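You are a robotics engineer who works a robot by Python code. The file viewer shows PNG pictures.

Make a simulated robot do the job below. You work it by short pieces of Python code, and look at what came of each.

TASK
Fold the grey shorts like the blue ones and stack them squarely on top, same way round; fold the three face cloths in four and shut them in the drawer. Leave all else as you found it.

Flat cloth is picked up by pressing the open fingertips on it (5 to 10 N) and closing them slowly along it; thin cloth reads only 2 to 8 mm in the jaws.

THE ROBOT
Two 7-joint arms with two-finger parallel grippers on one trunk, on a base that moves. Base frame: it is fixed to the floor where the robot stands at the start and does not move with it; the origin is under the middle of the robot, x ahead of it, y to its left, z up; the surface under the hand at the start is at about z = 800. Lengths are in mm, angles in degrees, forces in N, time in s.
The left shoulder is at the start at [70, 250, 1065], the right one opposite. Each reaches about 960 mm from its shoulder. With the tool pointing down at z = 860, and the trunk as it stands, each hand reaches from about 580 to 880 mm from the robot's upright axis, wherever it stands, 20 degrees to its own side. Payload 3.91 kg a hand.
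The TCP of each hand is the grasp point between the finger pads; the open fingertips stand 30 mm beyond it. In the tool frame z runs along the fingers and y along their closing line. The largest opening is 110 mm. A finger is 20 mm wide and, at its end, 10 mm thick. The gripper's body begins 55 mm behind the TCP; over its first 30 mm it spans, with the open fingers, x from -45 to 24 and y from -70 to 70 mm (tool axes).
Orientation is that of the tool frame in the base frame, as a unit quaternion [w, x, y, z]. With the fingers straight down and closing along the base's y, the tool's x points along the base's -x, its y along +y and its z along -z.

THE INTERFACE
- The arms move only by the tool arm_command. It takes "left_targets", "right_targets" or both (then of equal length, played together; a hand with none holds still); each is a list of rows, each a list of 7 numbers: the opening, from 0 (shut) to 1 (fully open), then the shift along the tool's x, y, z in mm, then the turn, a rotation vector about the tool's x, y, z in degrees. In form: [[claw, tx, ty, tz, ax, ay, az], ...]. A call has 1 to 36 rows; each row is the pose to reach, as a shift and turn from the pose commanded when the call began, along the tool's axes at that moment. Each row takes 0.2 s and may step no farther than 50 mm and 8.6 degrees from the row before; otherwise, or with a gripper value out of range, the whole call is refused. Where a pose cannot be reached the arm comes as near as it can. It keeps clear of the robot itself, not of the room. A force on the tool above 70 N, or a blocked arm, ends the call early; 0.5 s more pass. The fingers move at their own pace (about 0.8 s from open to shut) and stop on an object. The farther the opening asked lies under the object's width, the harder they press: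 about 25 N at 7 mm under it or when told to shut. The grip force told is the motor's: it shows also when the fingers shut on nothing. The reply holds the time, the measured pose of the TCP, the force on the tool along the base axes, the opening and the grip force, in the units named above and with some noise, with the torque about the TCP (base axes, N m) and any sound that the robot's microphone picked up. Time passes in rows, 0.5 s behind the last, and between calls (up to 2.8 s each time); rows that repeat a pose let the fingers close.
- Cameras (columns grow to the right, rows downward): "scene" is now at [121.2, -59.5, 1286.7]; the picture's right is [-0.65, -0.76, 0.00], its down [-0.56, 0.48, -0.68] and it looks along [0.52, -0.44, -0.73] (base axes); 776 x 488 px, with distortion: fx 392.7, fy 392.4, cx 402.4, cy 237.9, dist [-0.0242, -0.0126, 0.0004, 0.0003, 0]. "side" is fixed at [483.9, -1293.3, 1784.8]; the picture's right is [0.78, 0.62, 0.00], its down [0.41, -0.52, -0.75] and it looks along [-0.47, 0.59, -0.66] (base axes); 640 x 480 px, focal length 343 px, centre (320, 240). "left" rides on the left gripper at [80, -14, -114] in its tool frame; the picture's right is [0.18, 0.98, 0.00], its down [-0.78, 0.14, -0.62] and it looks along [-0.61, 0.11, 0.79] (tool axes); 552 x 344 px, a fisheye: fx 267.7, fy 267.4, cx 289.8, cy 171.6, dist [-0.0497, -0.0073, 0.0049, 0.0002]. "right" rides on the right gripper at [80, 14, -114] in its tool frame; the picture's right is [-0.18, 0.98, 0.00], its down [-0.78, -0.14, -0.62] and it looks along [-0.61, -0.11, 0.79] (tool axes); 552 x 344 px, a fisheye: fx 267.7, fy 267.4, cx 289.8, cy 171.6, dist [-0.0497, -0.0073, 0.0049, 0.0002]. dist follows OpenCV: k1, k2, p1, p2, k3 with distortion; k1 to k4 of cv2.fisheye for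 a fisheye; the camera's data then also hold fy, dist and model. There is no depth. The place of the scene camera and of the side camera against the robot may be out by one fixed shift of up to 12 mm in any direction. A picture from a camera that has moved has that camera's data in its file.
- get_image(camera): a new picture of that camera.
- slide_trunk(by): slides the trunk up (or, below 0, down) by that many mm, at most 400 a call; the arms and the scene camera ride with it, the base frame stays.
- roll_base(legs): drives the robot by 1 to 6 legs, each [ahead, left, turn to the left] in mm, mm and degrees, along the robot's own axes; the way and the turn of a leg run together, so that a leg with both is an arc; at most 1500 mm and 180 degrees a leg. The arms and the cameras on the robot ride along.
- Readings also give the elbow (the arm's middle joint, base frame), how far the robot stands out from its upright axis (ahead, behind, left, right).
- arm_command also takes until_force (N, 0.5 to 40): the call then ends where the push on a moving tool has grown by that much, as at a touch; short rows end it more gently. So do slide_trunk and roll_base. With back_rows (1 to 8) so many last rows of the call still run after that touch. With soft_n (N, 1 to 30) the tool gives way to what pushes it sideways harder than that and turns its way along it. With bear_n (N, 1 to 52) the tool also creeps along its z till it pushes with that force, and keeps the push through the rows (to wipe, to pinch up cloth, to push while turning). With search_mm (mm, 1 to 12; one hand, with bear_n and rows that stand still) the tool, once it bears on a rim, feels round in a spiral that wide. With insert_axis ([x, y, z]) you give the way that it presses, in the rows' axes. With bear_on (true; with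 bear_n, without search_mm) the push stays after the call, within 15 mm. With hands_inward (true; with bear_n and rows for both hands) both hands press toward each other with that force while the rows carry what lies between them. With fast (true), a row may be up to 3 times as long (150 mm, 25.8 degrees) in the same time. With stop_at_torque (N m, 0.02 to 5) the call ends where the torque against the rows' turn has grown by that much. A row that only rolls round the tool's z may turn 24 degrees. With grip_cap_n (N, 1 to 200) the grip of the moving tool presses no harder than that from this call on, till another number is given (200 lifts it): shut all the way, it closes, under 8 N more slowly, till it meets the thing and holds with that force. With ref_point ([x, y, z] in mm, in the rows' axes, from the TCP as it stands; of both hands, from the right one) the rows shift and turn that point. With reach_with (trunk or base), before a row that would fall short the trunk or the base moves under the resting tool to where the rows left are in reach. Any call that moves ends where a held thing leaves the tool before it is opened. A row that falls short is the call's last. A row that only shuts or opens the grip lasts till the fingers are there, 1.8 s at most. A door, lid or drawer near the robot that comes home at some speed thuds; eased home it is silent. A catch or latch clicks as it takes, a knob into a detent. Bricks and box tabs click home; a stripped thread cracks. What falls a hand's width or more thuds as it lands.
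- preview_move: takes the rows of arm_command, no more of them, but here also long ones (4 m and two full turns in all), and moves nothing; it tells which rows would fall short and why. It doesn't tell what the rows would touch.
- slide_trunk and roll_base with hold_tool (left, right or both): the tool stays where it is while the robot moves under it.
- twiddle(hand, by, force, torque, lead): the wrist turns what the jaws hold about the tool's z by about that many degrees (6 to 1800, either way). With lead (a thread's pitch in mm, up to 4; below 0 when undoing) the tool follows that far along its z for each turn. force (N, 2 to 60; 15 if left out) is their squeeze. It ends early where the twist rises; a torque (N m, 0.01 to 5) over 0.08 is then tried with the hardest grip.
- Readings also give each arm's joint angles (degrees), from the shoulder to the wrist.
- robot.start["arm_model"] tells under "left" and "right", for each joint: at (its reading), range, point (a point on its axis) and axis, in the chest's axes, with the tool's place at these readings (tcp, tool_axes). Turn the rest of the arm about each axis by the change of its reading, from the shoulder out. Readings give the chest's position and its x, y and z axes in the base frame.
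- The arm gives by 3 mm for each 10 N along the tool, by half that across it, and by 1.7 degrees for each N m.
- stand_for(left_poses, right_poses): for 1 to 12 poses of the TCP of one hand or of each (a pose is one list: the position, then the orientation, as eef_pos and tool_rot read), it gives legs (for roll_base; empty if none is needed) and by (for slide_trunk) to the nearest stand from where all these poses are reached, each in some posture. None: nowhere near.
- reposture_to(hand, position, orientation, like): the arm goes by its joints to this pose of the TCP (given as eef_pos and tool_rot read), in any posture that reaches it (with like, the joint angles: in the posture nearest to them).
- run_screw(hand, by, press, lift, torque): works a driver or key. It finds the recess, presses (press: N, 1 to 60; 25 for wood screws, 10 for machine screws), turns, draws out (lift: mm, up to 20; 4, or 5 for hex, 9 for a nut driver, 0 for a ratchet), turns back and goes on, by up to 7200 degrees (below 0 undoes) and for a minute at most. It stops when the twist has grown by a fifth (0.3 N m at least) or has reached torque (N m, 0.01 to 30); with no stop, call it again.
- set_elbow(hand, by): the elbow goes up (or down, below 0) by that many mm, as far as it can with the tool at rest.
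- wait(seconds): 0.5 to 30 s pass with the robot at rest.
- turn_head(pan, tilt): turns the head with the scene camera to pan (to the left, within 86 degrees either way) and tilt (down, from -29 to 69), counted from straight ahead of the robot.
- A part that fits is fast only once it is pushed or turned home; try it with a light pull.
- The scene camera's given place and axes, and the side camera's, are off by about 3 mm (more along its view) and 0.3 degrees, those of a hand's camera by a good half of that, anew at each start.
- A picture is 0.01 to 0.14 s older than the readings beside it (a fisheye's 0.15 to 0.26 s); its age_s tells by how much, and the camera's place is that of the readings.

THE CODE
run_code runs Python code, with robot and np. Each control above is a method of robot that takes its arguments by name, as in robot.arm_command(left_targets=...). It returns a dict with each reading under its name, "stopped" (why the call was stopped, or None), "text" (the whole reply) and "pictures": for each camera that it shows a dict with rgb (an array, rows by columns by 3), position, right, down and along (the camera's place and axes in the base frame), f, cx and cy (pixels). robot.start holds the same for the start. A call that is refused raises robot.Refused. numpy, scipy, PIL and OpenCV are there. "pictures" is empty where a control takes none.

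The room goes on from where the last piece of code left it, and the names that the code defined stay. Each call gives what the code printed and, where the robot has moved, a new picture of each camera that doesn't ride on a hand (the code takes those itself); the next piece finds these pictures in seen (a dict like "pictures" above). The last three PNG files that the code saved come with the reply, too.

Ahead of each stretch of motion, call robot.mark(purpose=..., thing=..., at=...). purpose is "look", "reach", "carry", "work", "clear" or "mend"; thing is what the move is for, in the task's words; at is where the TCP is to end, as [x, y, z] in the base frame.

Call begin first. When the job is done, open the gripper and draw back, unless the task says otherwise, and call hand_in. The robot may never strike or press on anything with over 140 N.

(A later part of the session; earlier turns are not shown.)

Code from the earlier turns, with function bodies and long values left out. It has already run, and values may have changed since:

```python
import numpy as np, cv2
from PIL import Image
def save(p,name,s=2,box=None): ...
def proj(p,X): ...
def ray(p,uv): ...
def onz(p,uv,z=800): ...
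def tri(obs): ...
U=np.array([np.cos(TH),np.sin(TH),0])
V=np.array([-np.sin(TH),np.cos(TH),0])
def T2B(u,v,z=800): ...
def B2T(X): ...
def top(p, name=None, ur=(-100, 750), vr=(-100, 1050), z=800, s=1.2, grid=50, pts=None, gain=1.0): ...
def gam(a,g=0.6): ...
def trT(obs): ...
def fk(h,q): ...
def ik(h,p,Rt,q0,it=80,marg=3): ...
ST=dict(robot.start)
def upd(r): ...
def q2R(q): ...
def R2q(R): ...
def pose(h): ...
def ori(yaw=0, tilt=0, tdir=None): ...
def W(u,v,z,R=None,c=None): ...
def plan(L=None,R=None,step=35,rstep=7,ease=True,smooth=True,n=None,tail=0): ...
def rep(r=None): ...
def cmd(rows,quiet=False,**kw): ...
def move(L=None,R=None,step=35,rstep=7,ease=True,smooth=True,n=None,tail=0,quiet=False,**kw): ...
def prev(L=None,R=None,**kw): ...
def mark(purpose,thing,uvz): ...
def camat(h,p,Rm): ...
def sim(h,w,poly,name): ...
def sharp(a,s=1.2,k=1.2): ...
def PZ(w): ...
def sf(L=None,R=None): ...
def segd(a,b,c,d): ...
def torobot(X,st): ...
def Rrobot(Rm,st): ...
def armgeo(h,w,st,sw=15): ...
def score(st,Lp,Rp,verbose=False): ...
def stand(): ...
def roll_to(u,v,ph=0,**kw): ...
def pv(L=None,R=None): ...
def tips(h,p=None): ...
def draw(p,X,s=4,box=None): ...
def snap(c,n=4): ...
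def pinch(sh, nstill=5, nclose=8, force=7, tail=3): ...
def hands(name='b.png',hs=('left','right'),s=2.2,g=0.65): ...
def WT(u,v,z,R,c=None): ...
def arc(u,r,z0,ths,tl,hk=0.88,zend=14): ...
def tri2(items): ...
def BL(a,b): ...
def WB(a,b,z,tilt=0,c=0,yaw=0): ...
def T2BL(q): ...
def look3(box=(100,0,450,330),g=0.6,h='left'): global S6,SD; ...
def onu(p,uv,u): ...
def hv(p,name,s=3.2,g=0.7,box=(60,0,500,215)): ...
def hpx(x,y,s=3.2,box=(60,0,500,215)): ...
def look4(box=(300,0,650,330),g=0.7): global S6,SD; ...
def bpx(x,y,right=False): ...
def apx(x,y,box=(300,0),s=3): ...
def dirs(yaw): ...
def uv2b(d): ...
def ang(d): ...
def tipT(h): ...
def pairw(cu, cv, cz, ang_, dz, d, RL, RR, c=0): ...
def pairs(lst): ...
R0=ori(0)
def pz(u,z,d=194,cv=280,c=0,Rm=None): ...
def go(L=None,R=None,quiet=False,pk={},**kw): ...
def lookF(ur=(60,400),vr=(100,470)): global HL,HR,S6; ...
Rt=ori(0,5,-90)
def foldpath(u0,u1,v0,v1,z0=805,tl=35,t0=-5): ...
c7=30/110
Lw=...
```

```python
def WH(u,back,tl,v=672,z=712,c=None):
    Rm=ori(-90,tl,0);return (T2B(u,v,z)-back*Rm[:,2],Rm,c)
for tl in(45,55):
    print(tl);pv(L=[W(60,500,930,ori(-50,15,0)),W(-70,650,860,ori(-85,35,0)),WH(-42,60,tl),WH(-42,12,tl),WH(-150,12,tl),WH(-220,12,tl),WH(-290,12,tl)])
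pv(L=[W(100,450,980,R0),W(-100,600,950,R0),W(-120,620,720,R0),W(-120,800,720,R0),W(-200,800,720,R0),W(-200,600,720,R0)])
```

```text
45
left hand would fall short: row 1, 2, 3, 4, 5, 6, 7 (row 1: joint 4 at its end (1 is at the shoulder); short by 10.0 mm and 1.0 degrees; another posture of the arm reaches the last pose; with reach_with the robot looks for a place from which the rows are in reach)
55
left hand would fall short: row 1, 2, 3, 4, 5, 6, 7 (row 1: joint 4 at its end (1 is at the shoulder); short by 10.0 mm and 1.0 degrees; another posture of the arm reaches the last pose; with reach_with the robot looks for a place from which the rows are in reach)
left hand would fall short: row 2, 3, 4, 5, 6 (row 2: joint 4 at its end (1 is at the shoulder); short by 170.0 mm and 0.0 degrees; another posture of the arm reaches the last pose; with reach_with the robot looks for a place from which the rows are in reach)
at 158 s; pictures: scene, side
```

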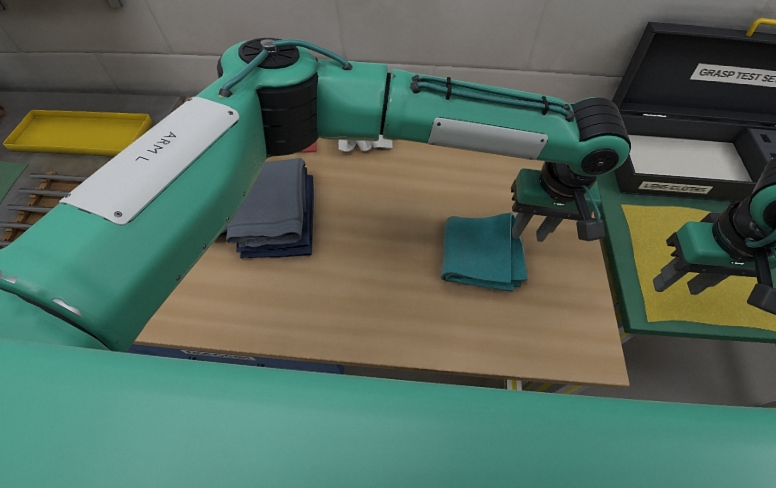

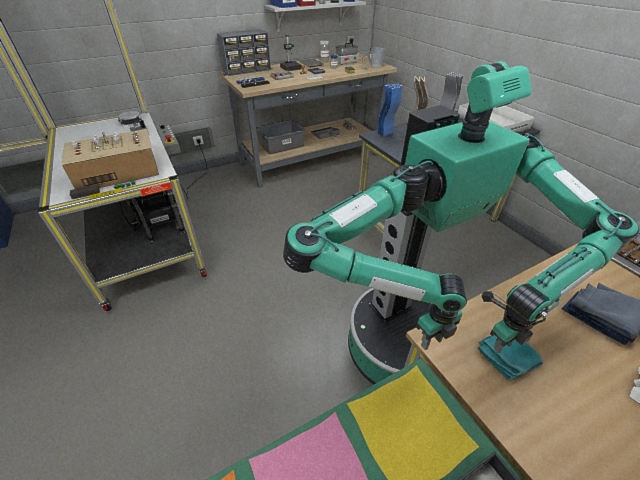

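```python
mark('reach','drawer',(-85,672,755))
roll_to(-490,320,0)
tl=45
pv(L=[W(-30,450,900,ori(-45,20,0)),W(-90,650,800,ori(-85,40,0)),WH(-42,60,tl),WH(-42,12,tl),WH(-150,12,tl),WH(-220,12,tl),WH(-290,12,tl)])
pv(L=[W(215,275,835,R0),W(150,400,980,R0),W(-100,620,950,R0),W(-120,620,720,R0),W(-120,800,720,R0),W(-200,800,720,R0),W(-200,600,720,R0)])
```

```text
t=160.1 stopped=None
 left uvz [  1.4 145.1 914.8] w 30.4 gf 0.0 F(uvz) [-0.5 -0.1  0.5] q [ 82  -8 -98  79  83 -87  88]
 right uvz [-94.5 -56.7 945.7] w 40.3 gf 0.2 F(uvz) [ 0.  -0.1  0.2] q [  90   81 -106  131 -101   78 -129] 
 
stand [-4.974e+02  3.169e+02  2.000e-01  1.559e+02]
every row is in reach
every row is in reach
at 160 s; pictures: scene, side
```

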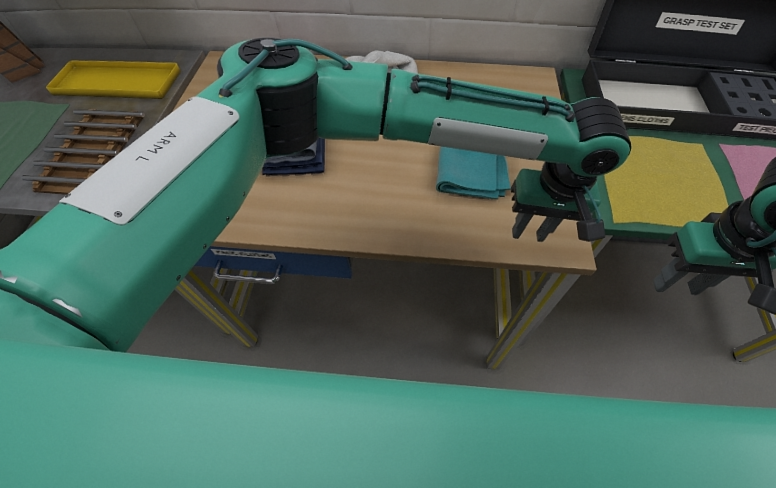

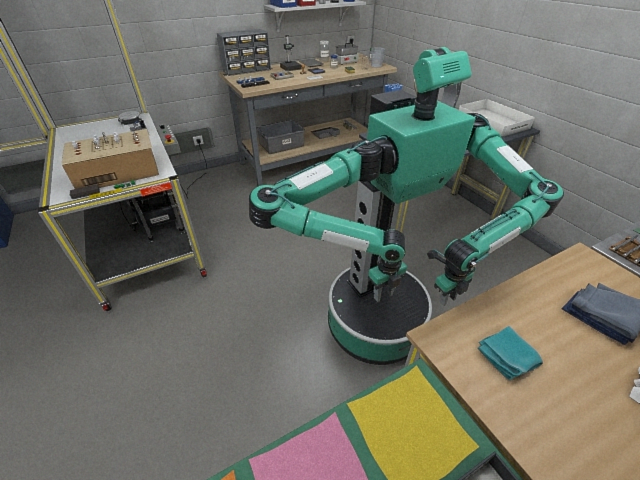

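```python
c8=32/110
S8=snap('scene')
go([W(-40,430,900,ori(-45,20,0),c8),W(-95,640,805,ori(-85,40,0),c8),WH(-42,62,45,c=c8)],None,step=40,rstep=8)
HL=snap('left');S9=snap('scene')
im=draw(HL,[T2B(-42,608,712),T2B(-42,672,712),T2B(-42,737,712)]+list(tips('left')),3)[:650,200:1500][::-1,::-1];Image.fromarray(im).save('b.png')
im=draw(S8,[T2B(-42,608,712),T2B(-42,672,712),T2B(-42,737,712)],6,(190,230,370,310));Image.fromarray(im).save('a.png')
```

```text
t=164.8 stopped=None
 left uvz [-86.1 671.6 755.6] w 31.5 gf 0.0 F(uvz) [-0.2  0.1 -0.1] q [  60   70 -123  123  -20  -55   23]
 right uvz [-93.6 -55.7 945.5] w 40.3 gf 0.1 F(uvz) [0.1 0.3 0. ] q [  90   81 -106  130 -100   78 -129] 
 left joints allow a turn about the tool's z of: [200.0, -160.0]
at 165 s; pictures: scene, side, b.png, a.png
```

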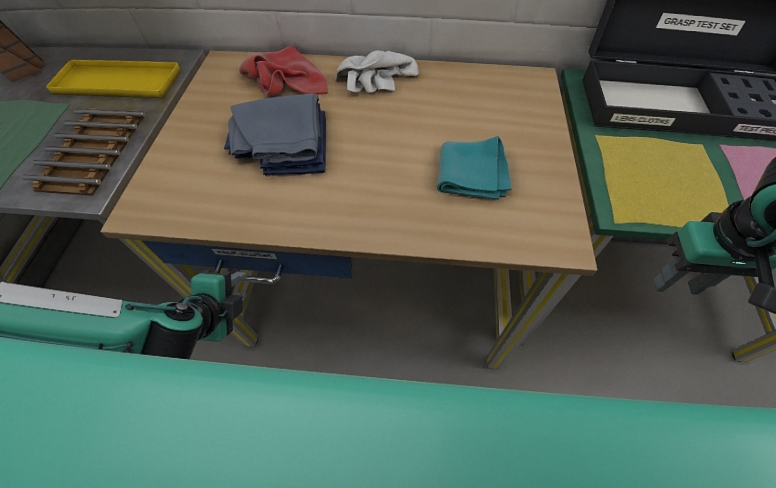

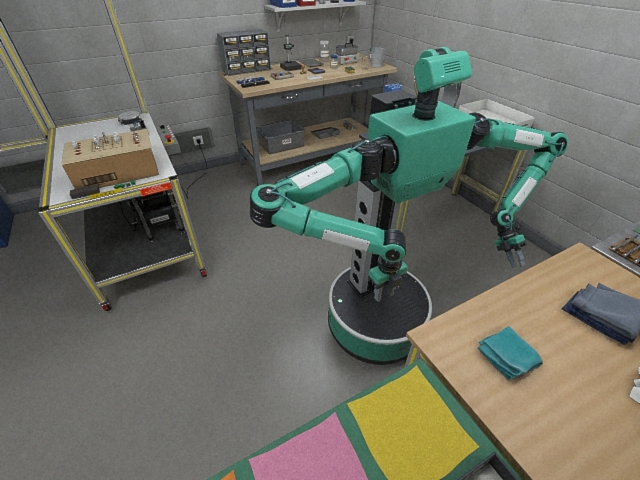

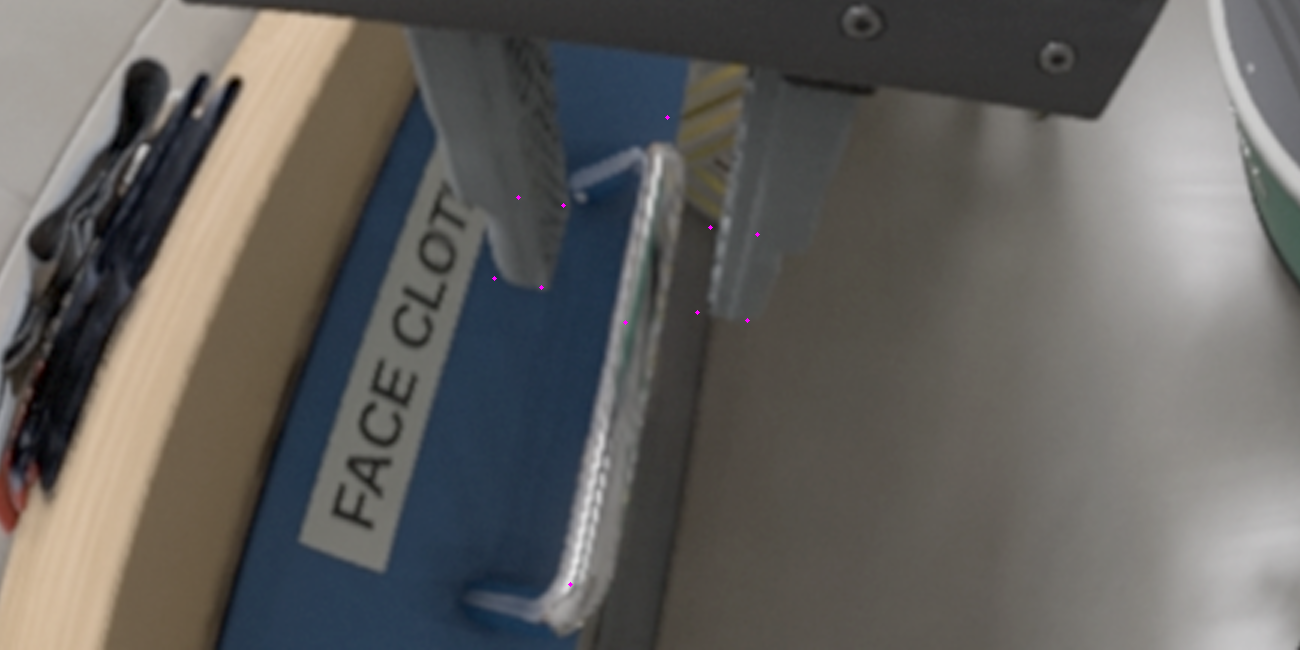

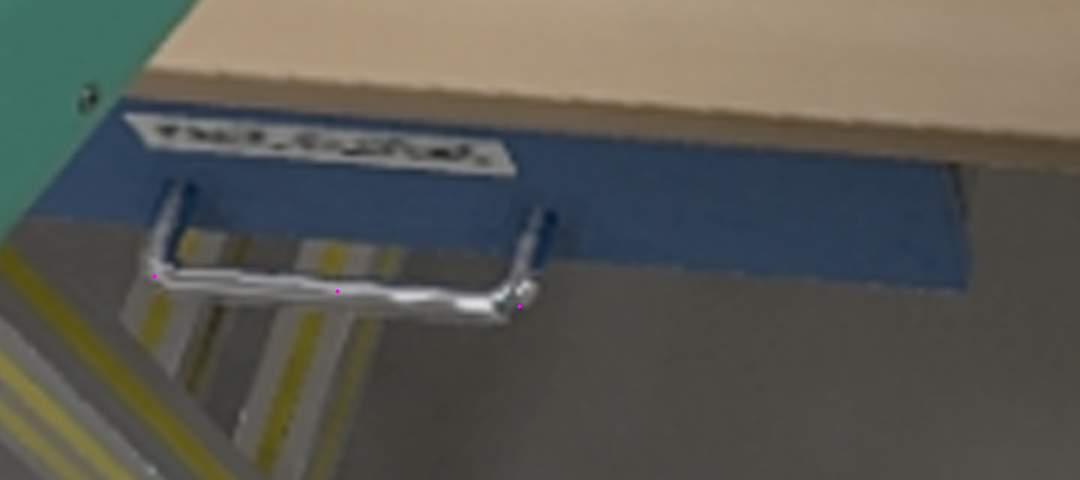

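```python
mark('reach','drawer',(-52,676,720))
r=go([WH(-43,12,45,v=676,z=711,c=c8)],None,step=12,pk=dict(until_force=6))
r=cmd({'left_targets':[[0,0,0,0,0,0,0]]*2})
hands(hs=('left',))
```

```text
t=167.3 stopped=None
 left uvz [-51.5 675.2 718.6] w 31.5 gf 0.1 F(uvz) [-0.1  0.1  0.1] q [  60   64 -122  115  -19  -52   26]
 right uvz [-93.6 -55.7 945.5] w 40.3 gf 0.0 F(uvz) [0.1 0.  0.1] q [  90   81 -106  130 -101   78 -129] 
 left joints allow a turn about the tool's z of: [210.0, -290.0]
t=168.3 stopped=None
 left uvz [-50.2 676.2 720.6] w 11.8 gf 25.1 F(uvz) [1.2 0.8 3.7] q [  60   65 -122  115  -19  -52   26]
 right uvz [-93.7 -55.8 945.4] w 40.3 gf 0.0 F(uvz) [0.  0.2 0. ] q [  90   81 -106  130 -101   78 -129] 
 left joints allow a turn about the tool's z of: [210.0, -290.0]
at 168 s; pictures: scene, side, b.png
```

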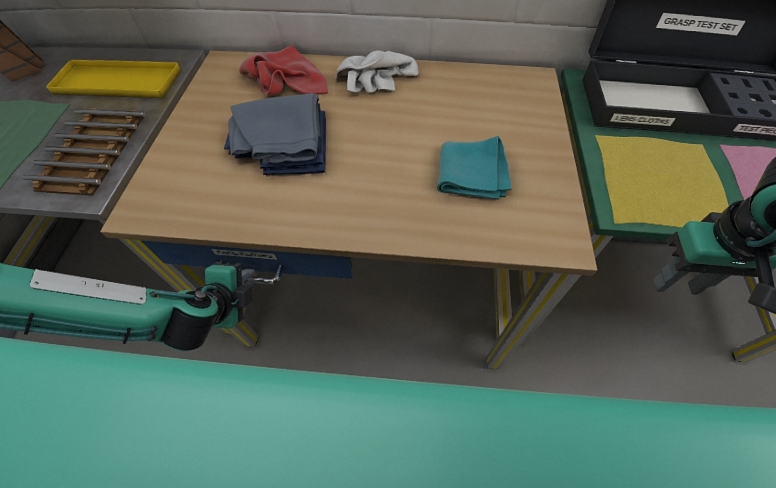

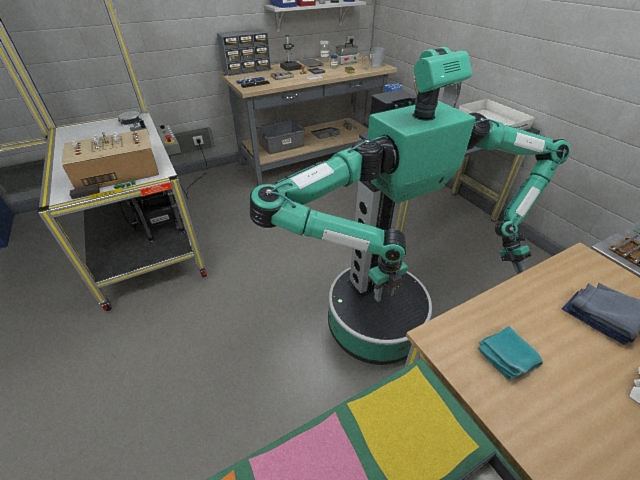

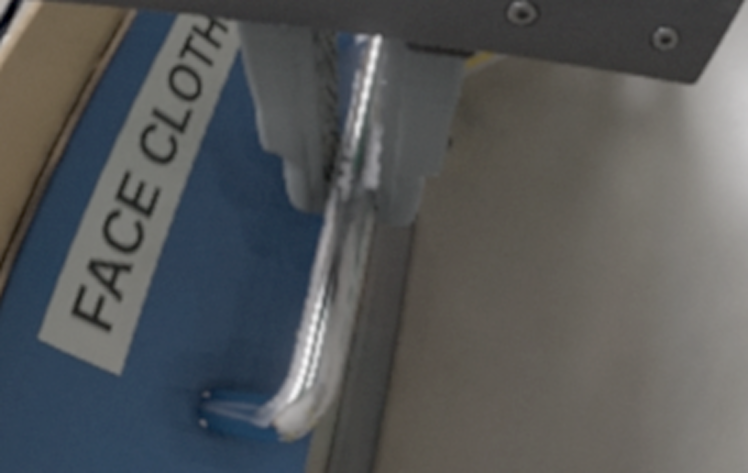

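```python
p,Rm=pose('left')
mark('work','drawer',tuple(B2T(p-215*U)))
go([(p-215*U,Rm,0)],None,step=18,pk=dict(soft_n=6))
HL=snap('left');hv(HL,'b.png',2.5,0.6,(20,0,532,230))
S9=snap('scene');save(gam(S9['rgb'],0.6),'a.png',4,(90,220,380,380))
save(gam(snap('side')['rgb'],0.6),'c.png',6,(420,180,600,320))
```

```text
t=171.5 stopped=None
 left uvz [-265.6  675.9  720.7] w 11.8 gf 24.6 F(uvz) [ 2.4 -1.9  4.6] q [  36   72 -127  126  -48  -69   36]
 right uvz [-93.7 -56.  945.4] w 40.3 gf 0.1 F(uvz) [0.1 0.  0.1] q [  90   81 -106  130 -100   78 -129] 
 left joints allow a turn about the tool's z of: [210.0, -140.0]
at 172 s; pictures: scene, side, b.png, a.png, c.png
```

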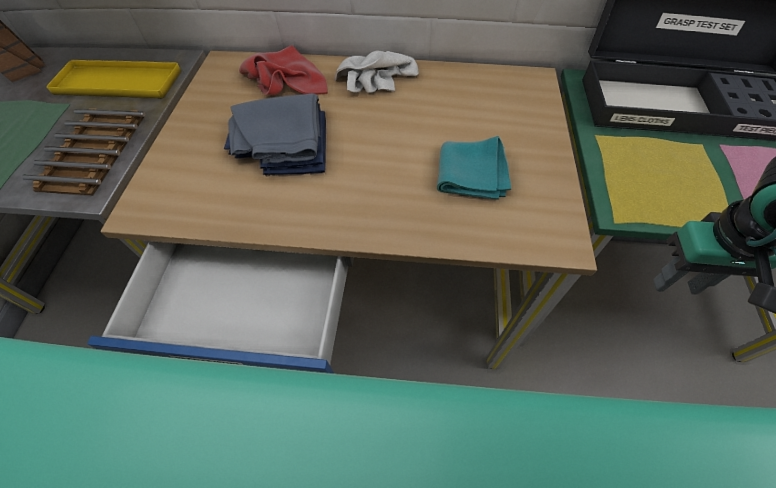

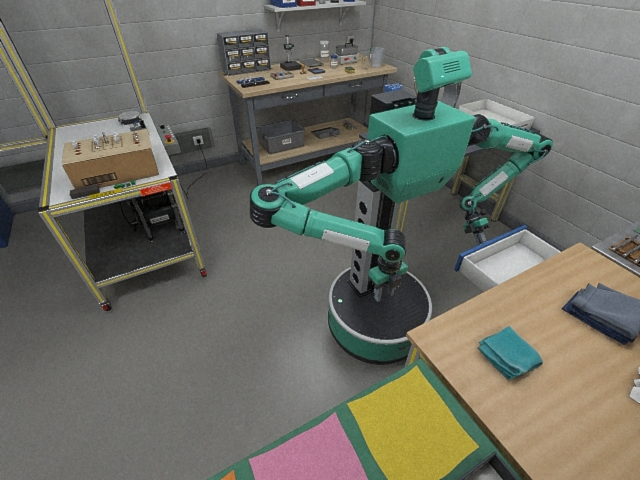

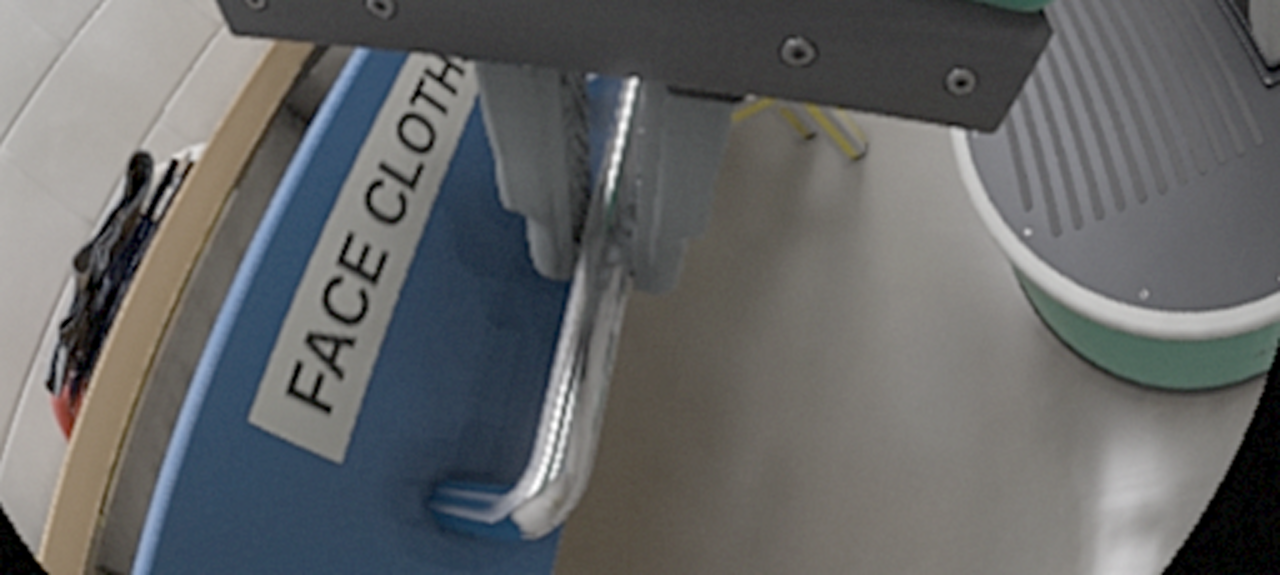

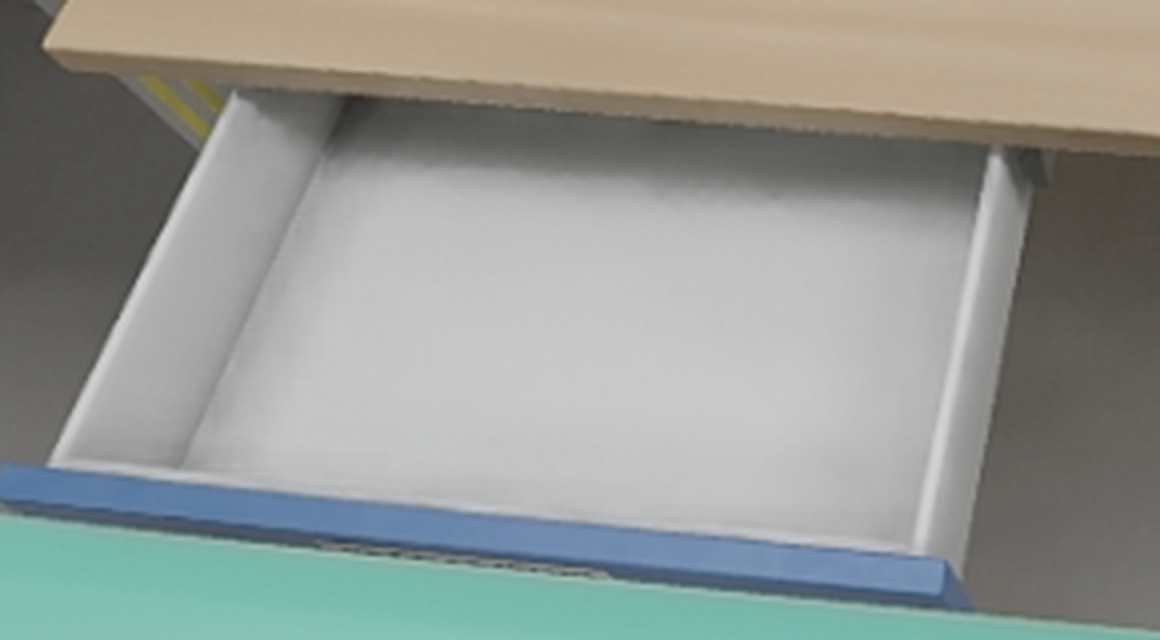

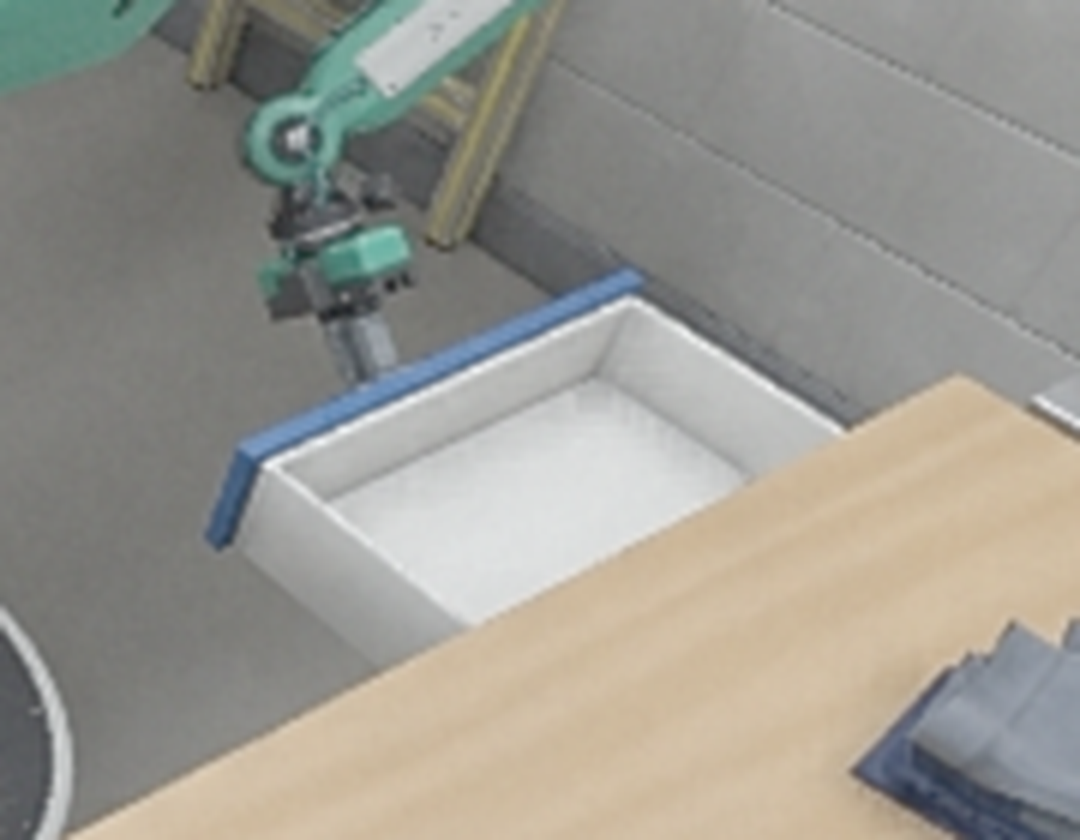

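```python
SD=snap('side')
print('LF top',trT([(S9,apx(55,463,(90,220),4)),(SD,apx(633,300,(420,180),6))]))
print('RF top',trT([(S9,apx(918,550,(90,220),4)),(SD,apx(272,465,(420,180),6))]))
def onv(p,uv,v):
    d=ray(p,uv);o=B2T(p['position']);t=(v-o[1])/(d@V);return np.round(B2T(p['position']+d*t[:,None]))
for v in(865,872): print(onv(S9,[apx(185,462,(90,220),4),apx(345,105,(90,220),4),apx(55,463,(90,220),4)],v),onv(SD,[apx(597,375,(420,180),6),apx(633,300,(420,180),6)],v))
p,Rm=pose('left')
mark('work','drawer',tuple(B2T(p-120*U)))
go([(p-120*U,Rm,0)],None,step=10,pk=dict(until_force=10))
```

```text
LF top (array([-198.1,  877.9,  755.5]), array([1.4, 1.4]))
RF top (array([-197.7,  482.2,  757.7]), array([2.9, 2.9]))
[[-174.  865.  689.]
 [  31.  865.  691.]
 [-203.  865.  769.]] [[-190.  865.  689.]
 [-191.  865.  766.]]
[[-171.  872.  680.]
 [  37.  872.  682.]
 [-200.  872.  761.]] [[-193.  872.  684.]
 [-195.  872.  761.]]
t=175.1 stopped=stopped in row 9 (left hand): the force on the tool changed by as much as was asked; the commanded pose now lies on the row's line, as far along as the tool got
 left uvz [-329.8  676.   720.7] w 11.8 gf 24.7 F(uvz) [ 1.2 -3.   0.8] q [  22   73 -122  126  -57  -74   38]
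 right uvz [-93.7 -55.7 945.5] w 40.3 gf 0.1 F(uvz) [ 0.4 -0.   0. ] q [  90   81 -106  130 -100   78 -129] 
 left joints allow a turn about the tool's z of: [210.0, -140.0] | stopped in row 9 (left hand): the force on the tool changed by as much as was asked; the commanded pose now lies on the row's line, as far along as the tool got
at 175 s; pictures: scene, side
```

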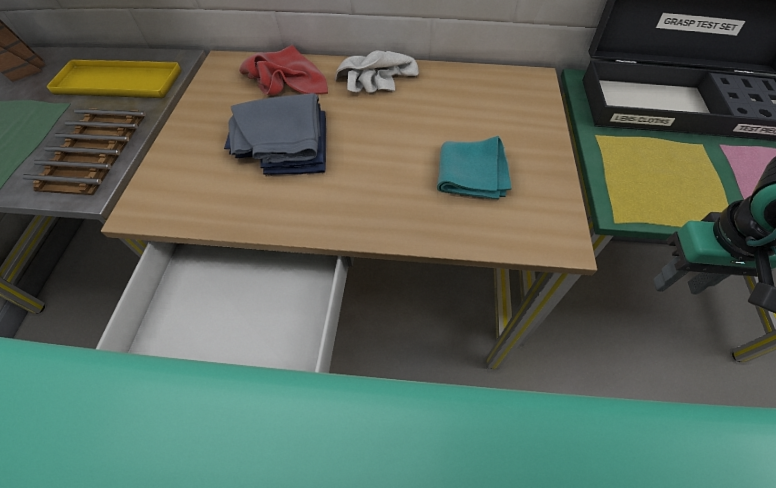

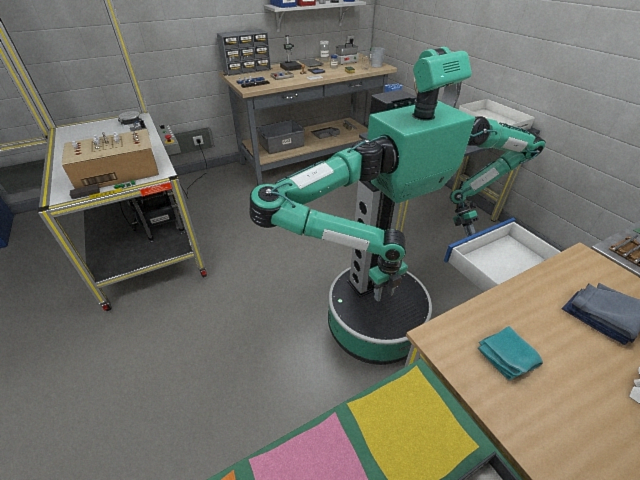

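```python
print('elbow',np.round(B2T(ST['left_elbow'])),'tray',np.round(B2T(onz(SD,[(535,126),(500,136)],850))))
p,Rm=pose('left');HANDLE=(p.copy(),Rm.copy())
c9=62/110;Rt=ori(0,8,-90)
Lw=[(p,Rm,c8),(p-55*Rm[:,2],Rm,c8),W(-330,740,830,ori(-80,30,0),c8),W(-180,720,880,ori(-55,15,0),c9),W(20,480,910,ori(-20,5,0),c9),WT(205,285,870,Rt,c9)]
rows=plan(Lw,None,step=42,rstep=8);print(len(rows['left_targets']),robot.preview_move(**rows)['text'])
```

```text
elbow [-387.  947. 1095.] tray [[-836. 1764.  850.]
 [-840. 1428.  850.]]
24 left hand would fall short: row 6, 7, 8, 9, 10, 11, 12, 13, 14, 15, 16, 17, 18, 19, 20, 21, 22, 23, 24 (row 6: joint 4 at its end (1 is at the shoulder); short by 17.0 mm and 4.0 degrees; another posture of the arm reaches the last pose; with reach_with the robot looks for a place from which the rows are in reach)
at 175 s; pictures: scene, side
```

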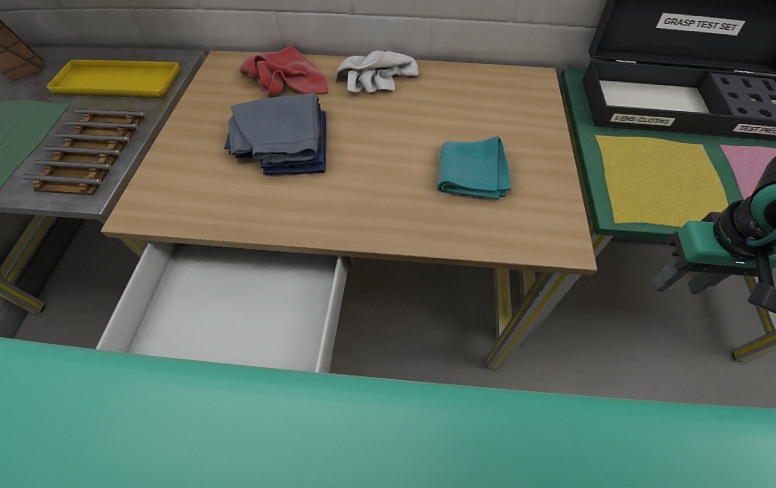

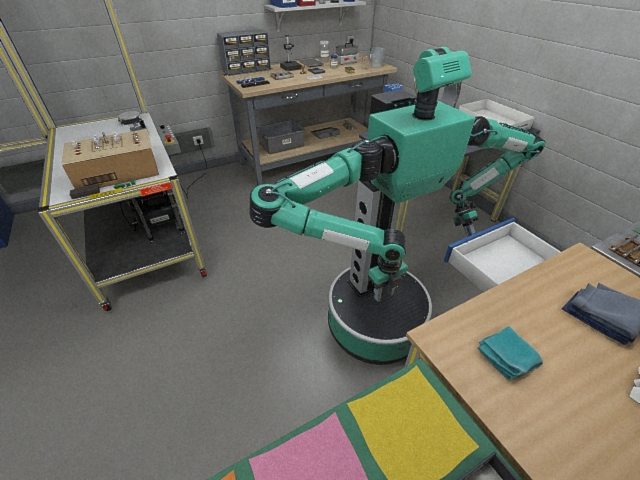

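```python
Lw=[(p,Rm,c8),(p-42*Rm[:,2],Rm,c8),W(-355,790,812,ori(-85,42,0),c8),W(-240,810,855,ori(-65,25,0),c9),W(-60,660,895,ori(-35,10,0),c9),WT(205,280,868,Rt,c9)]
mark('reach','teal face cloth',(205,284,898))
go(Lw,None,step=42,rstep=8)
HL=snap('left');top(HL,'t1.png',ur=(110,320),vr=(120,340),z=812,s=3.5,grid=10,gain=1.3);hands(hs=('left',))
```

```text
t=181.8 stopped=None
 left uvz [205.6 284.3 893.3] w 62.6 gf 0.1 F(uvz) [-0.7 -0.4  0.7] q [ 58  -1 -49  58  46 -97  42]
 right uvz [-93.6 -56.1 945.5] w 40.3 gf 0.0 F(uvz) [-0.1 -0.   0.2] q [  90   81 -106  131 -101   78 -129] 
 left joints allow a turn about the tool's z of: [220.0, -140.0]
at 182 s; pictures: scene, side, t1.png, b.png
```

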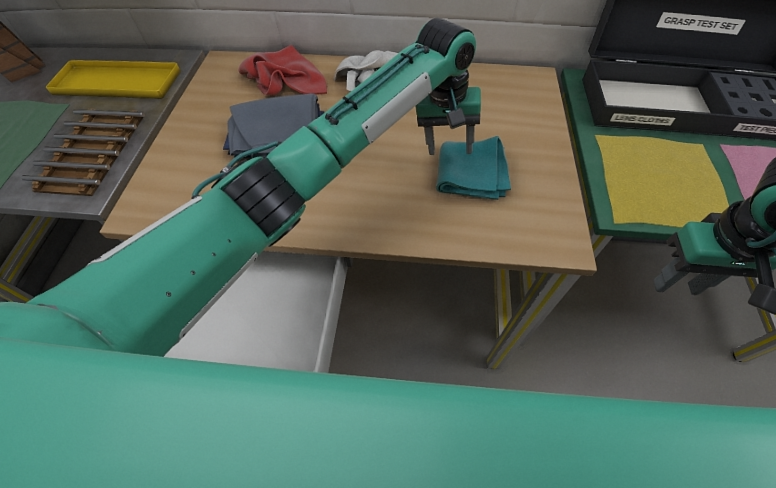

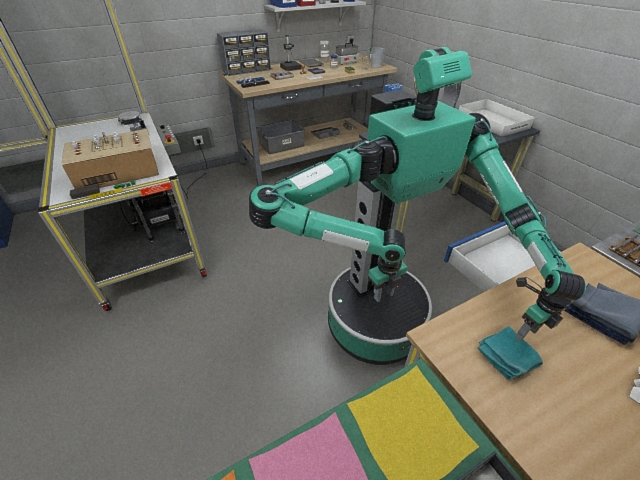

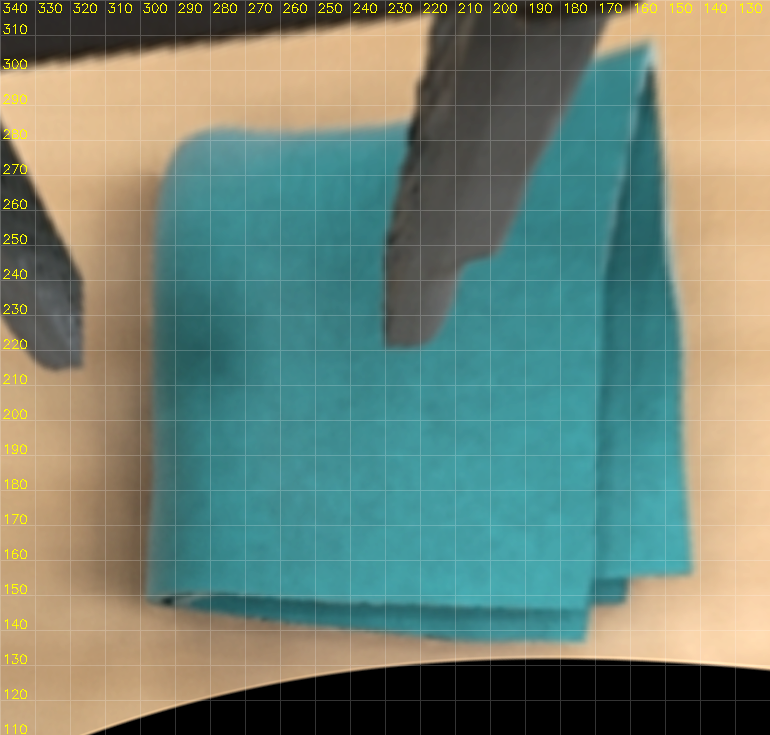

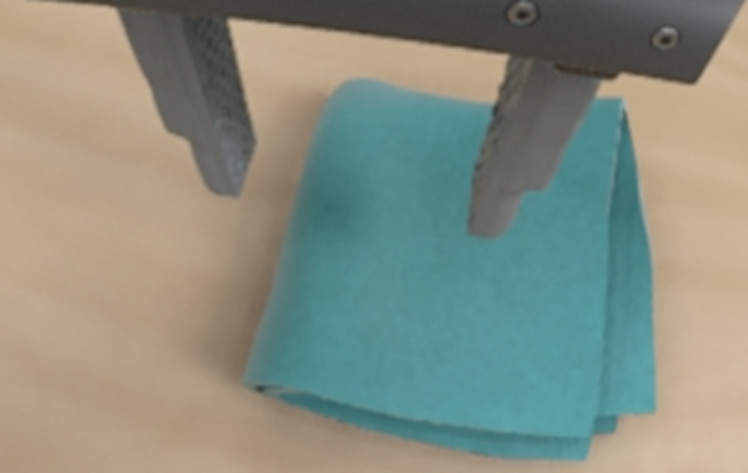

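```python
go([WT(214,275,835,Rt,56/110),WT(214,275,813,Rt,56/110)],None,step=14,quiet=True)
mark('carry','teal face cloth',(-130,690,725))
pinch({'left':-19*V},nstill=6,nclose=9,force=8)
hands(hs=('left',))
```

```text
t=187.9 stopped=None
 left uvz [215.5 260.9 840.4] w 12.6 gf 25.2 F(uvz) [0.3 1.9 7.4] q [ 58  -6 -50  47  44 -89  39]
 right uvz [-93.8 -56.2 945.6] w 40.3 gf 0.1 F(uvz) [ 0.1 -0.1  0. ] q [  90   81 -106  131 -101   78 -129] 
 left joints allow a turn about the tool's z of: [210.0, -140.0]
at 188 s; pictures: scene, side, b.png
```

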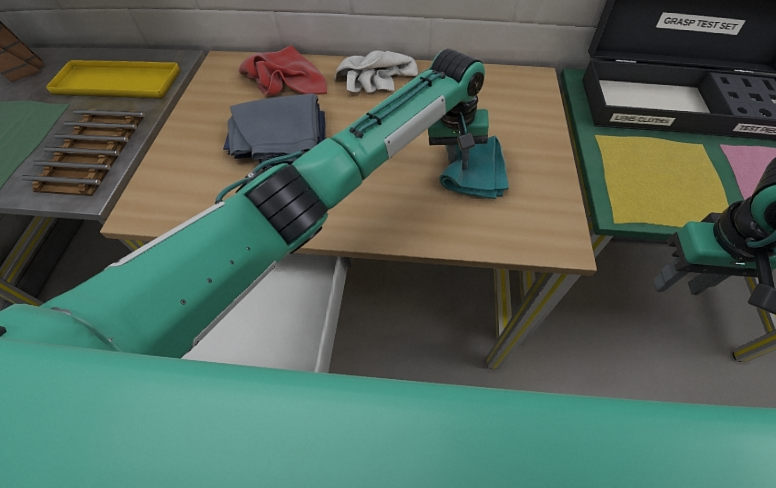

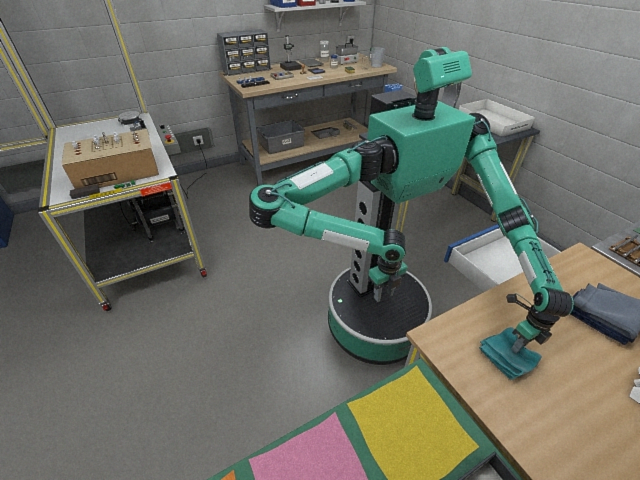

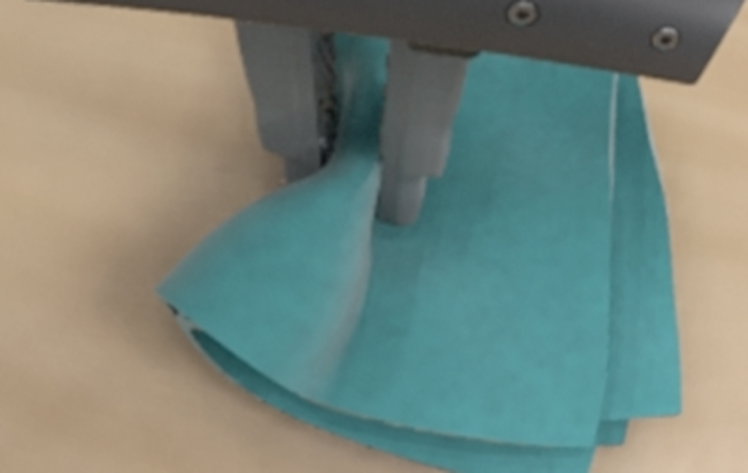

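```python
go([WT(212,258,850,ori(0,5,-90),0),WT(170,290,925,R0,0),WT(60,430,935,R0,0)],None,step=25,tail=1)
S6=snap('scene');save(gam(S6['rgb'],0.7),'a.png',4,(250,80,480,280))
save(gam(snap('side')['rgb'],0.7),'c.png',6,(470,210,620,350));hands(hs=('left',))
```

```text
t=191.1 stopped=None
 left uvz [ 58.5 429.5 962.4] w 11.8 gf 23.3 F(uvz) [-0.2 -0.4  0.9] q [  65   31  -69  104   71 -102   68]
 right uvz [-93.7 -56.3 945.5] w 40.3 gf 0.1 F(uvz) [ 0.2 -0.   0.2] q [  90   81 -106  131 -101   78 -129] 
 left joints allow a turn about the tool's z of: [240.0, -110.0]
at 193 s; pictures: scene, side, a.png, c.png, b.png
```

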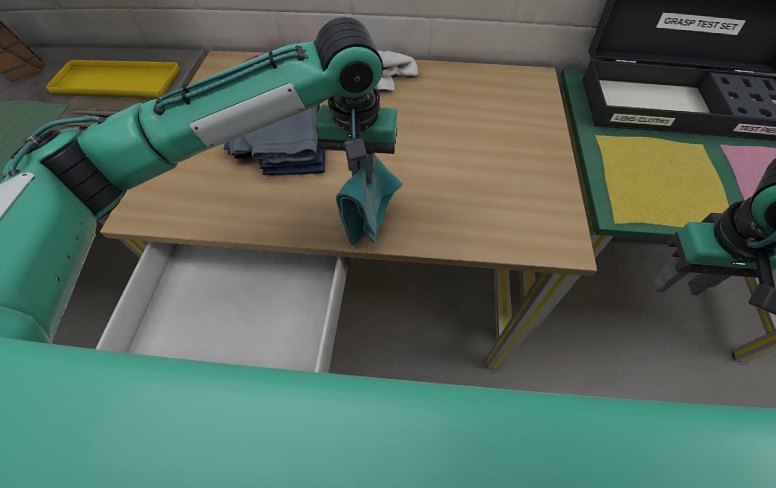

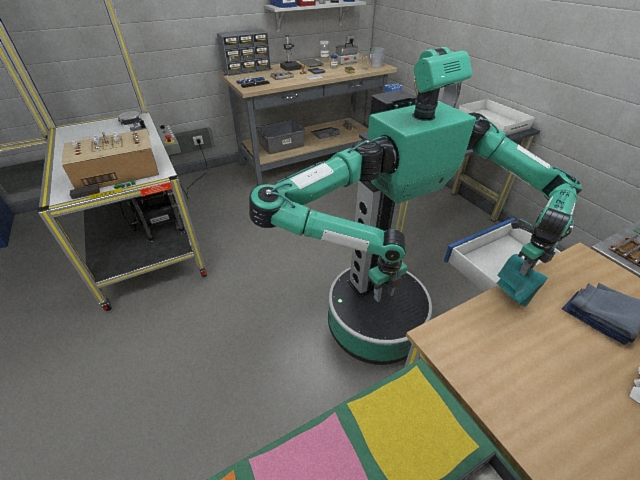

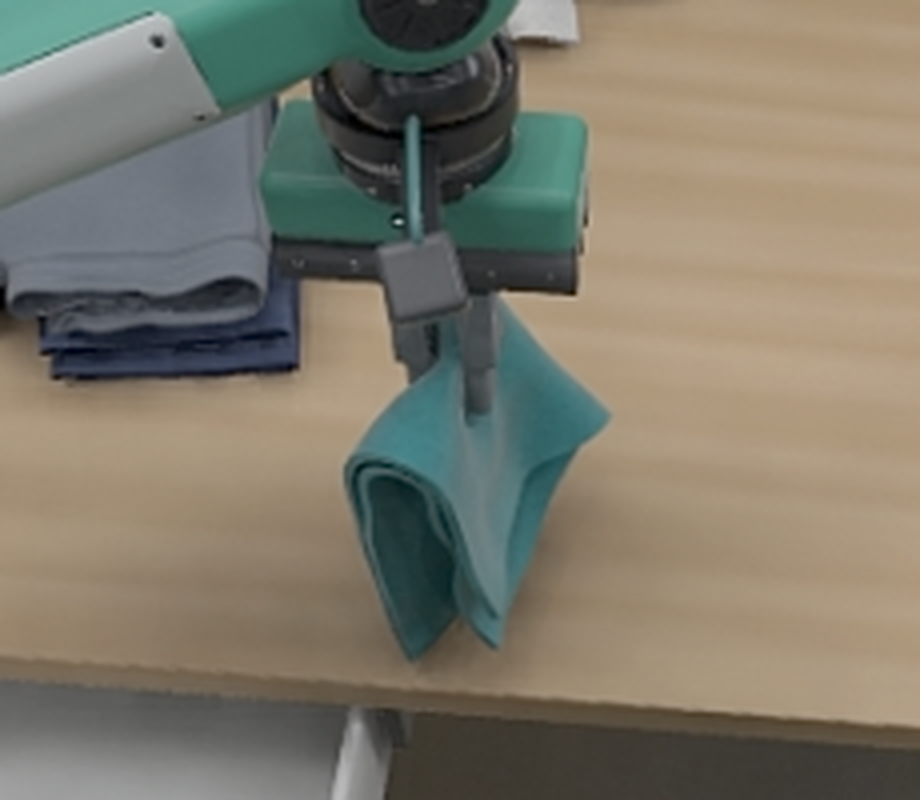

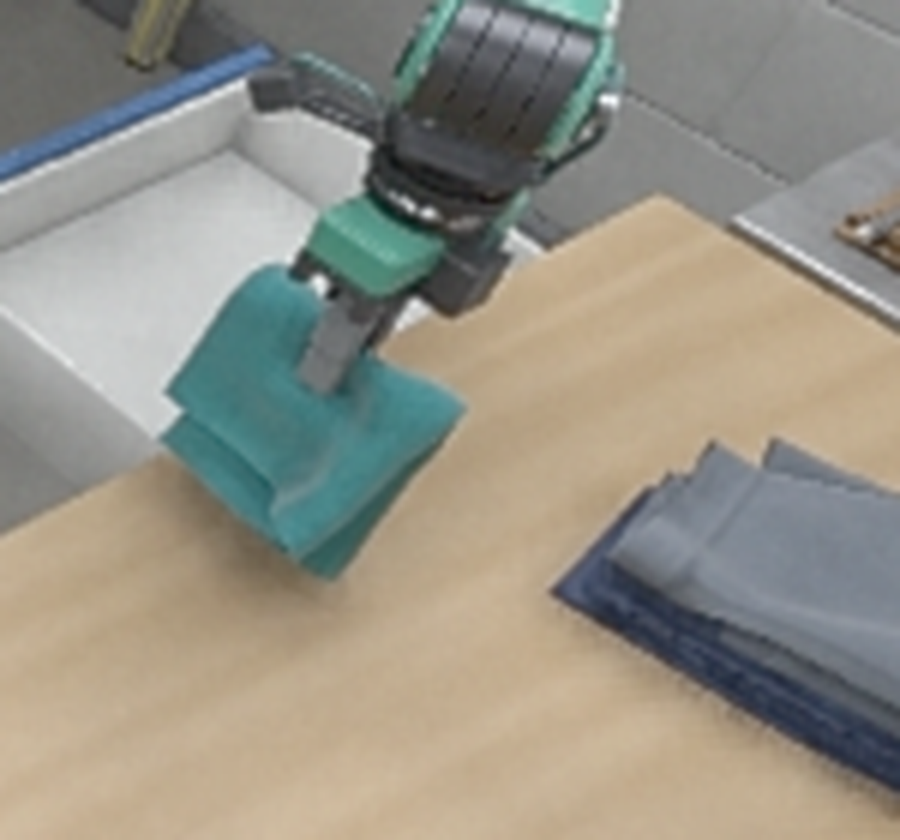

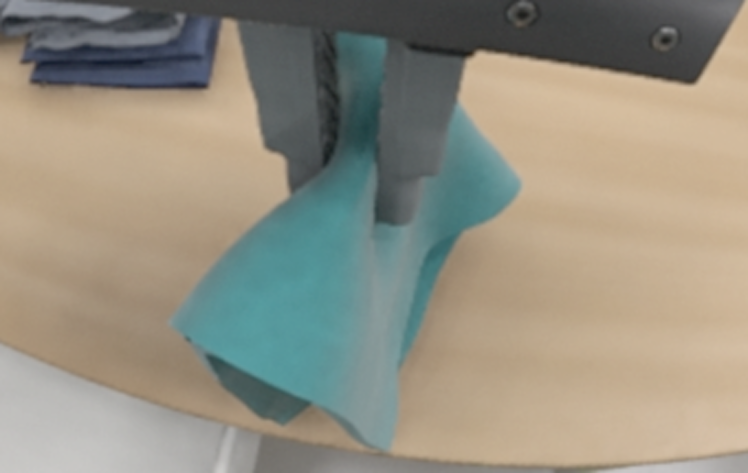

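```python
def dtl(t): return ori(0,t,-90)
Lw=[WT(-70,590,925,R0,0),WT(-130,635,860,R0,0),WT(-135,655,806,dtl(3),0),WT(-135,695,786,dtl(8),0),WT(-135,745,756,dtl(12),0),WT(-135,782,724,dtl(14),0),WT(-135,800,703,dtl(14),0)]
mark('carry','teal face cloth',(-135,807,732))
go(Lw,None,step=26,tail=1)
def lookD():
    global S6,HL,SD
    S6=snap('scene');save(gam(S6['rgb'],0.7),'a.png',4,(90,220,380,380))
    SD=snap('side');save(gam(SD['rgb'],0.7),'c.png',7,(430,190,590,320));hands(hs=('left',))
lookD()
```

```text
t=198.2 stopped=None
 left uvz [-134.8  807.7  732.3] w 11.1 gf 22.2 F(uvz) [-0.3 -0.   2.3] q [ 30  83 -75 104  87 -44  15]
 right uvz [-93.5 -55.  945.8] w 40.3 gf 0.2 F(uvz) [0.1 0.1 0.1] q [  90   81 -106  130 -100   78 -129] 
 left joints allow a turn about the tool's z of: [180.0, -150.0]
at 198 s; pictures: scene, side, a.png, c.png, b.png
```

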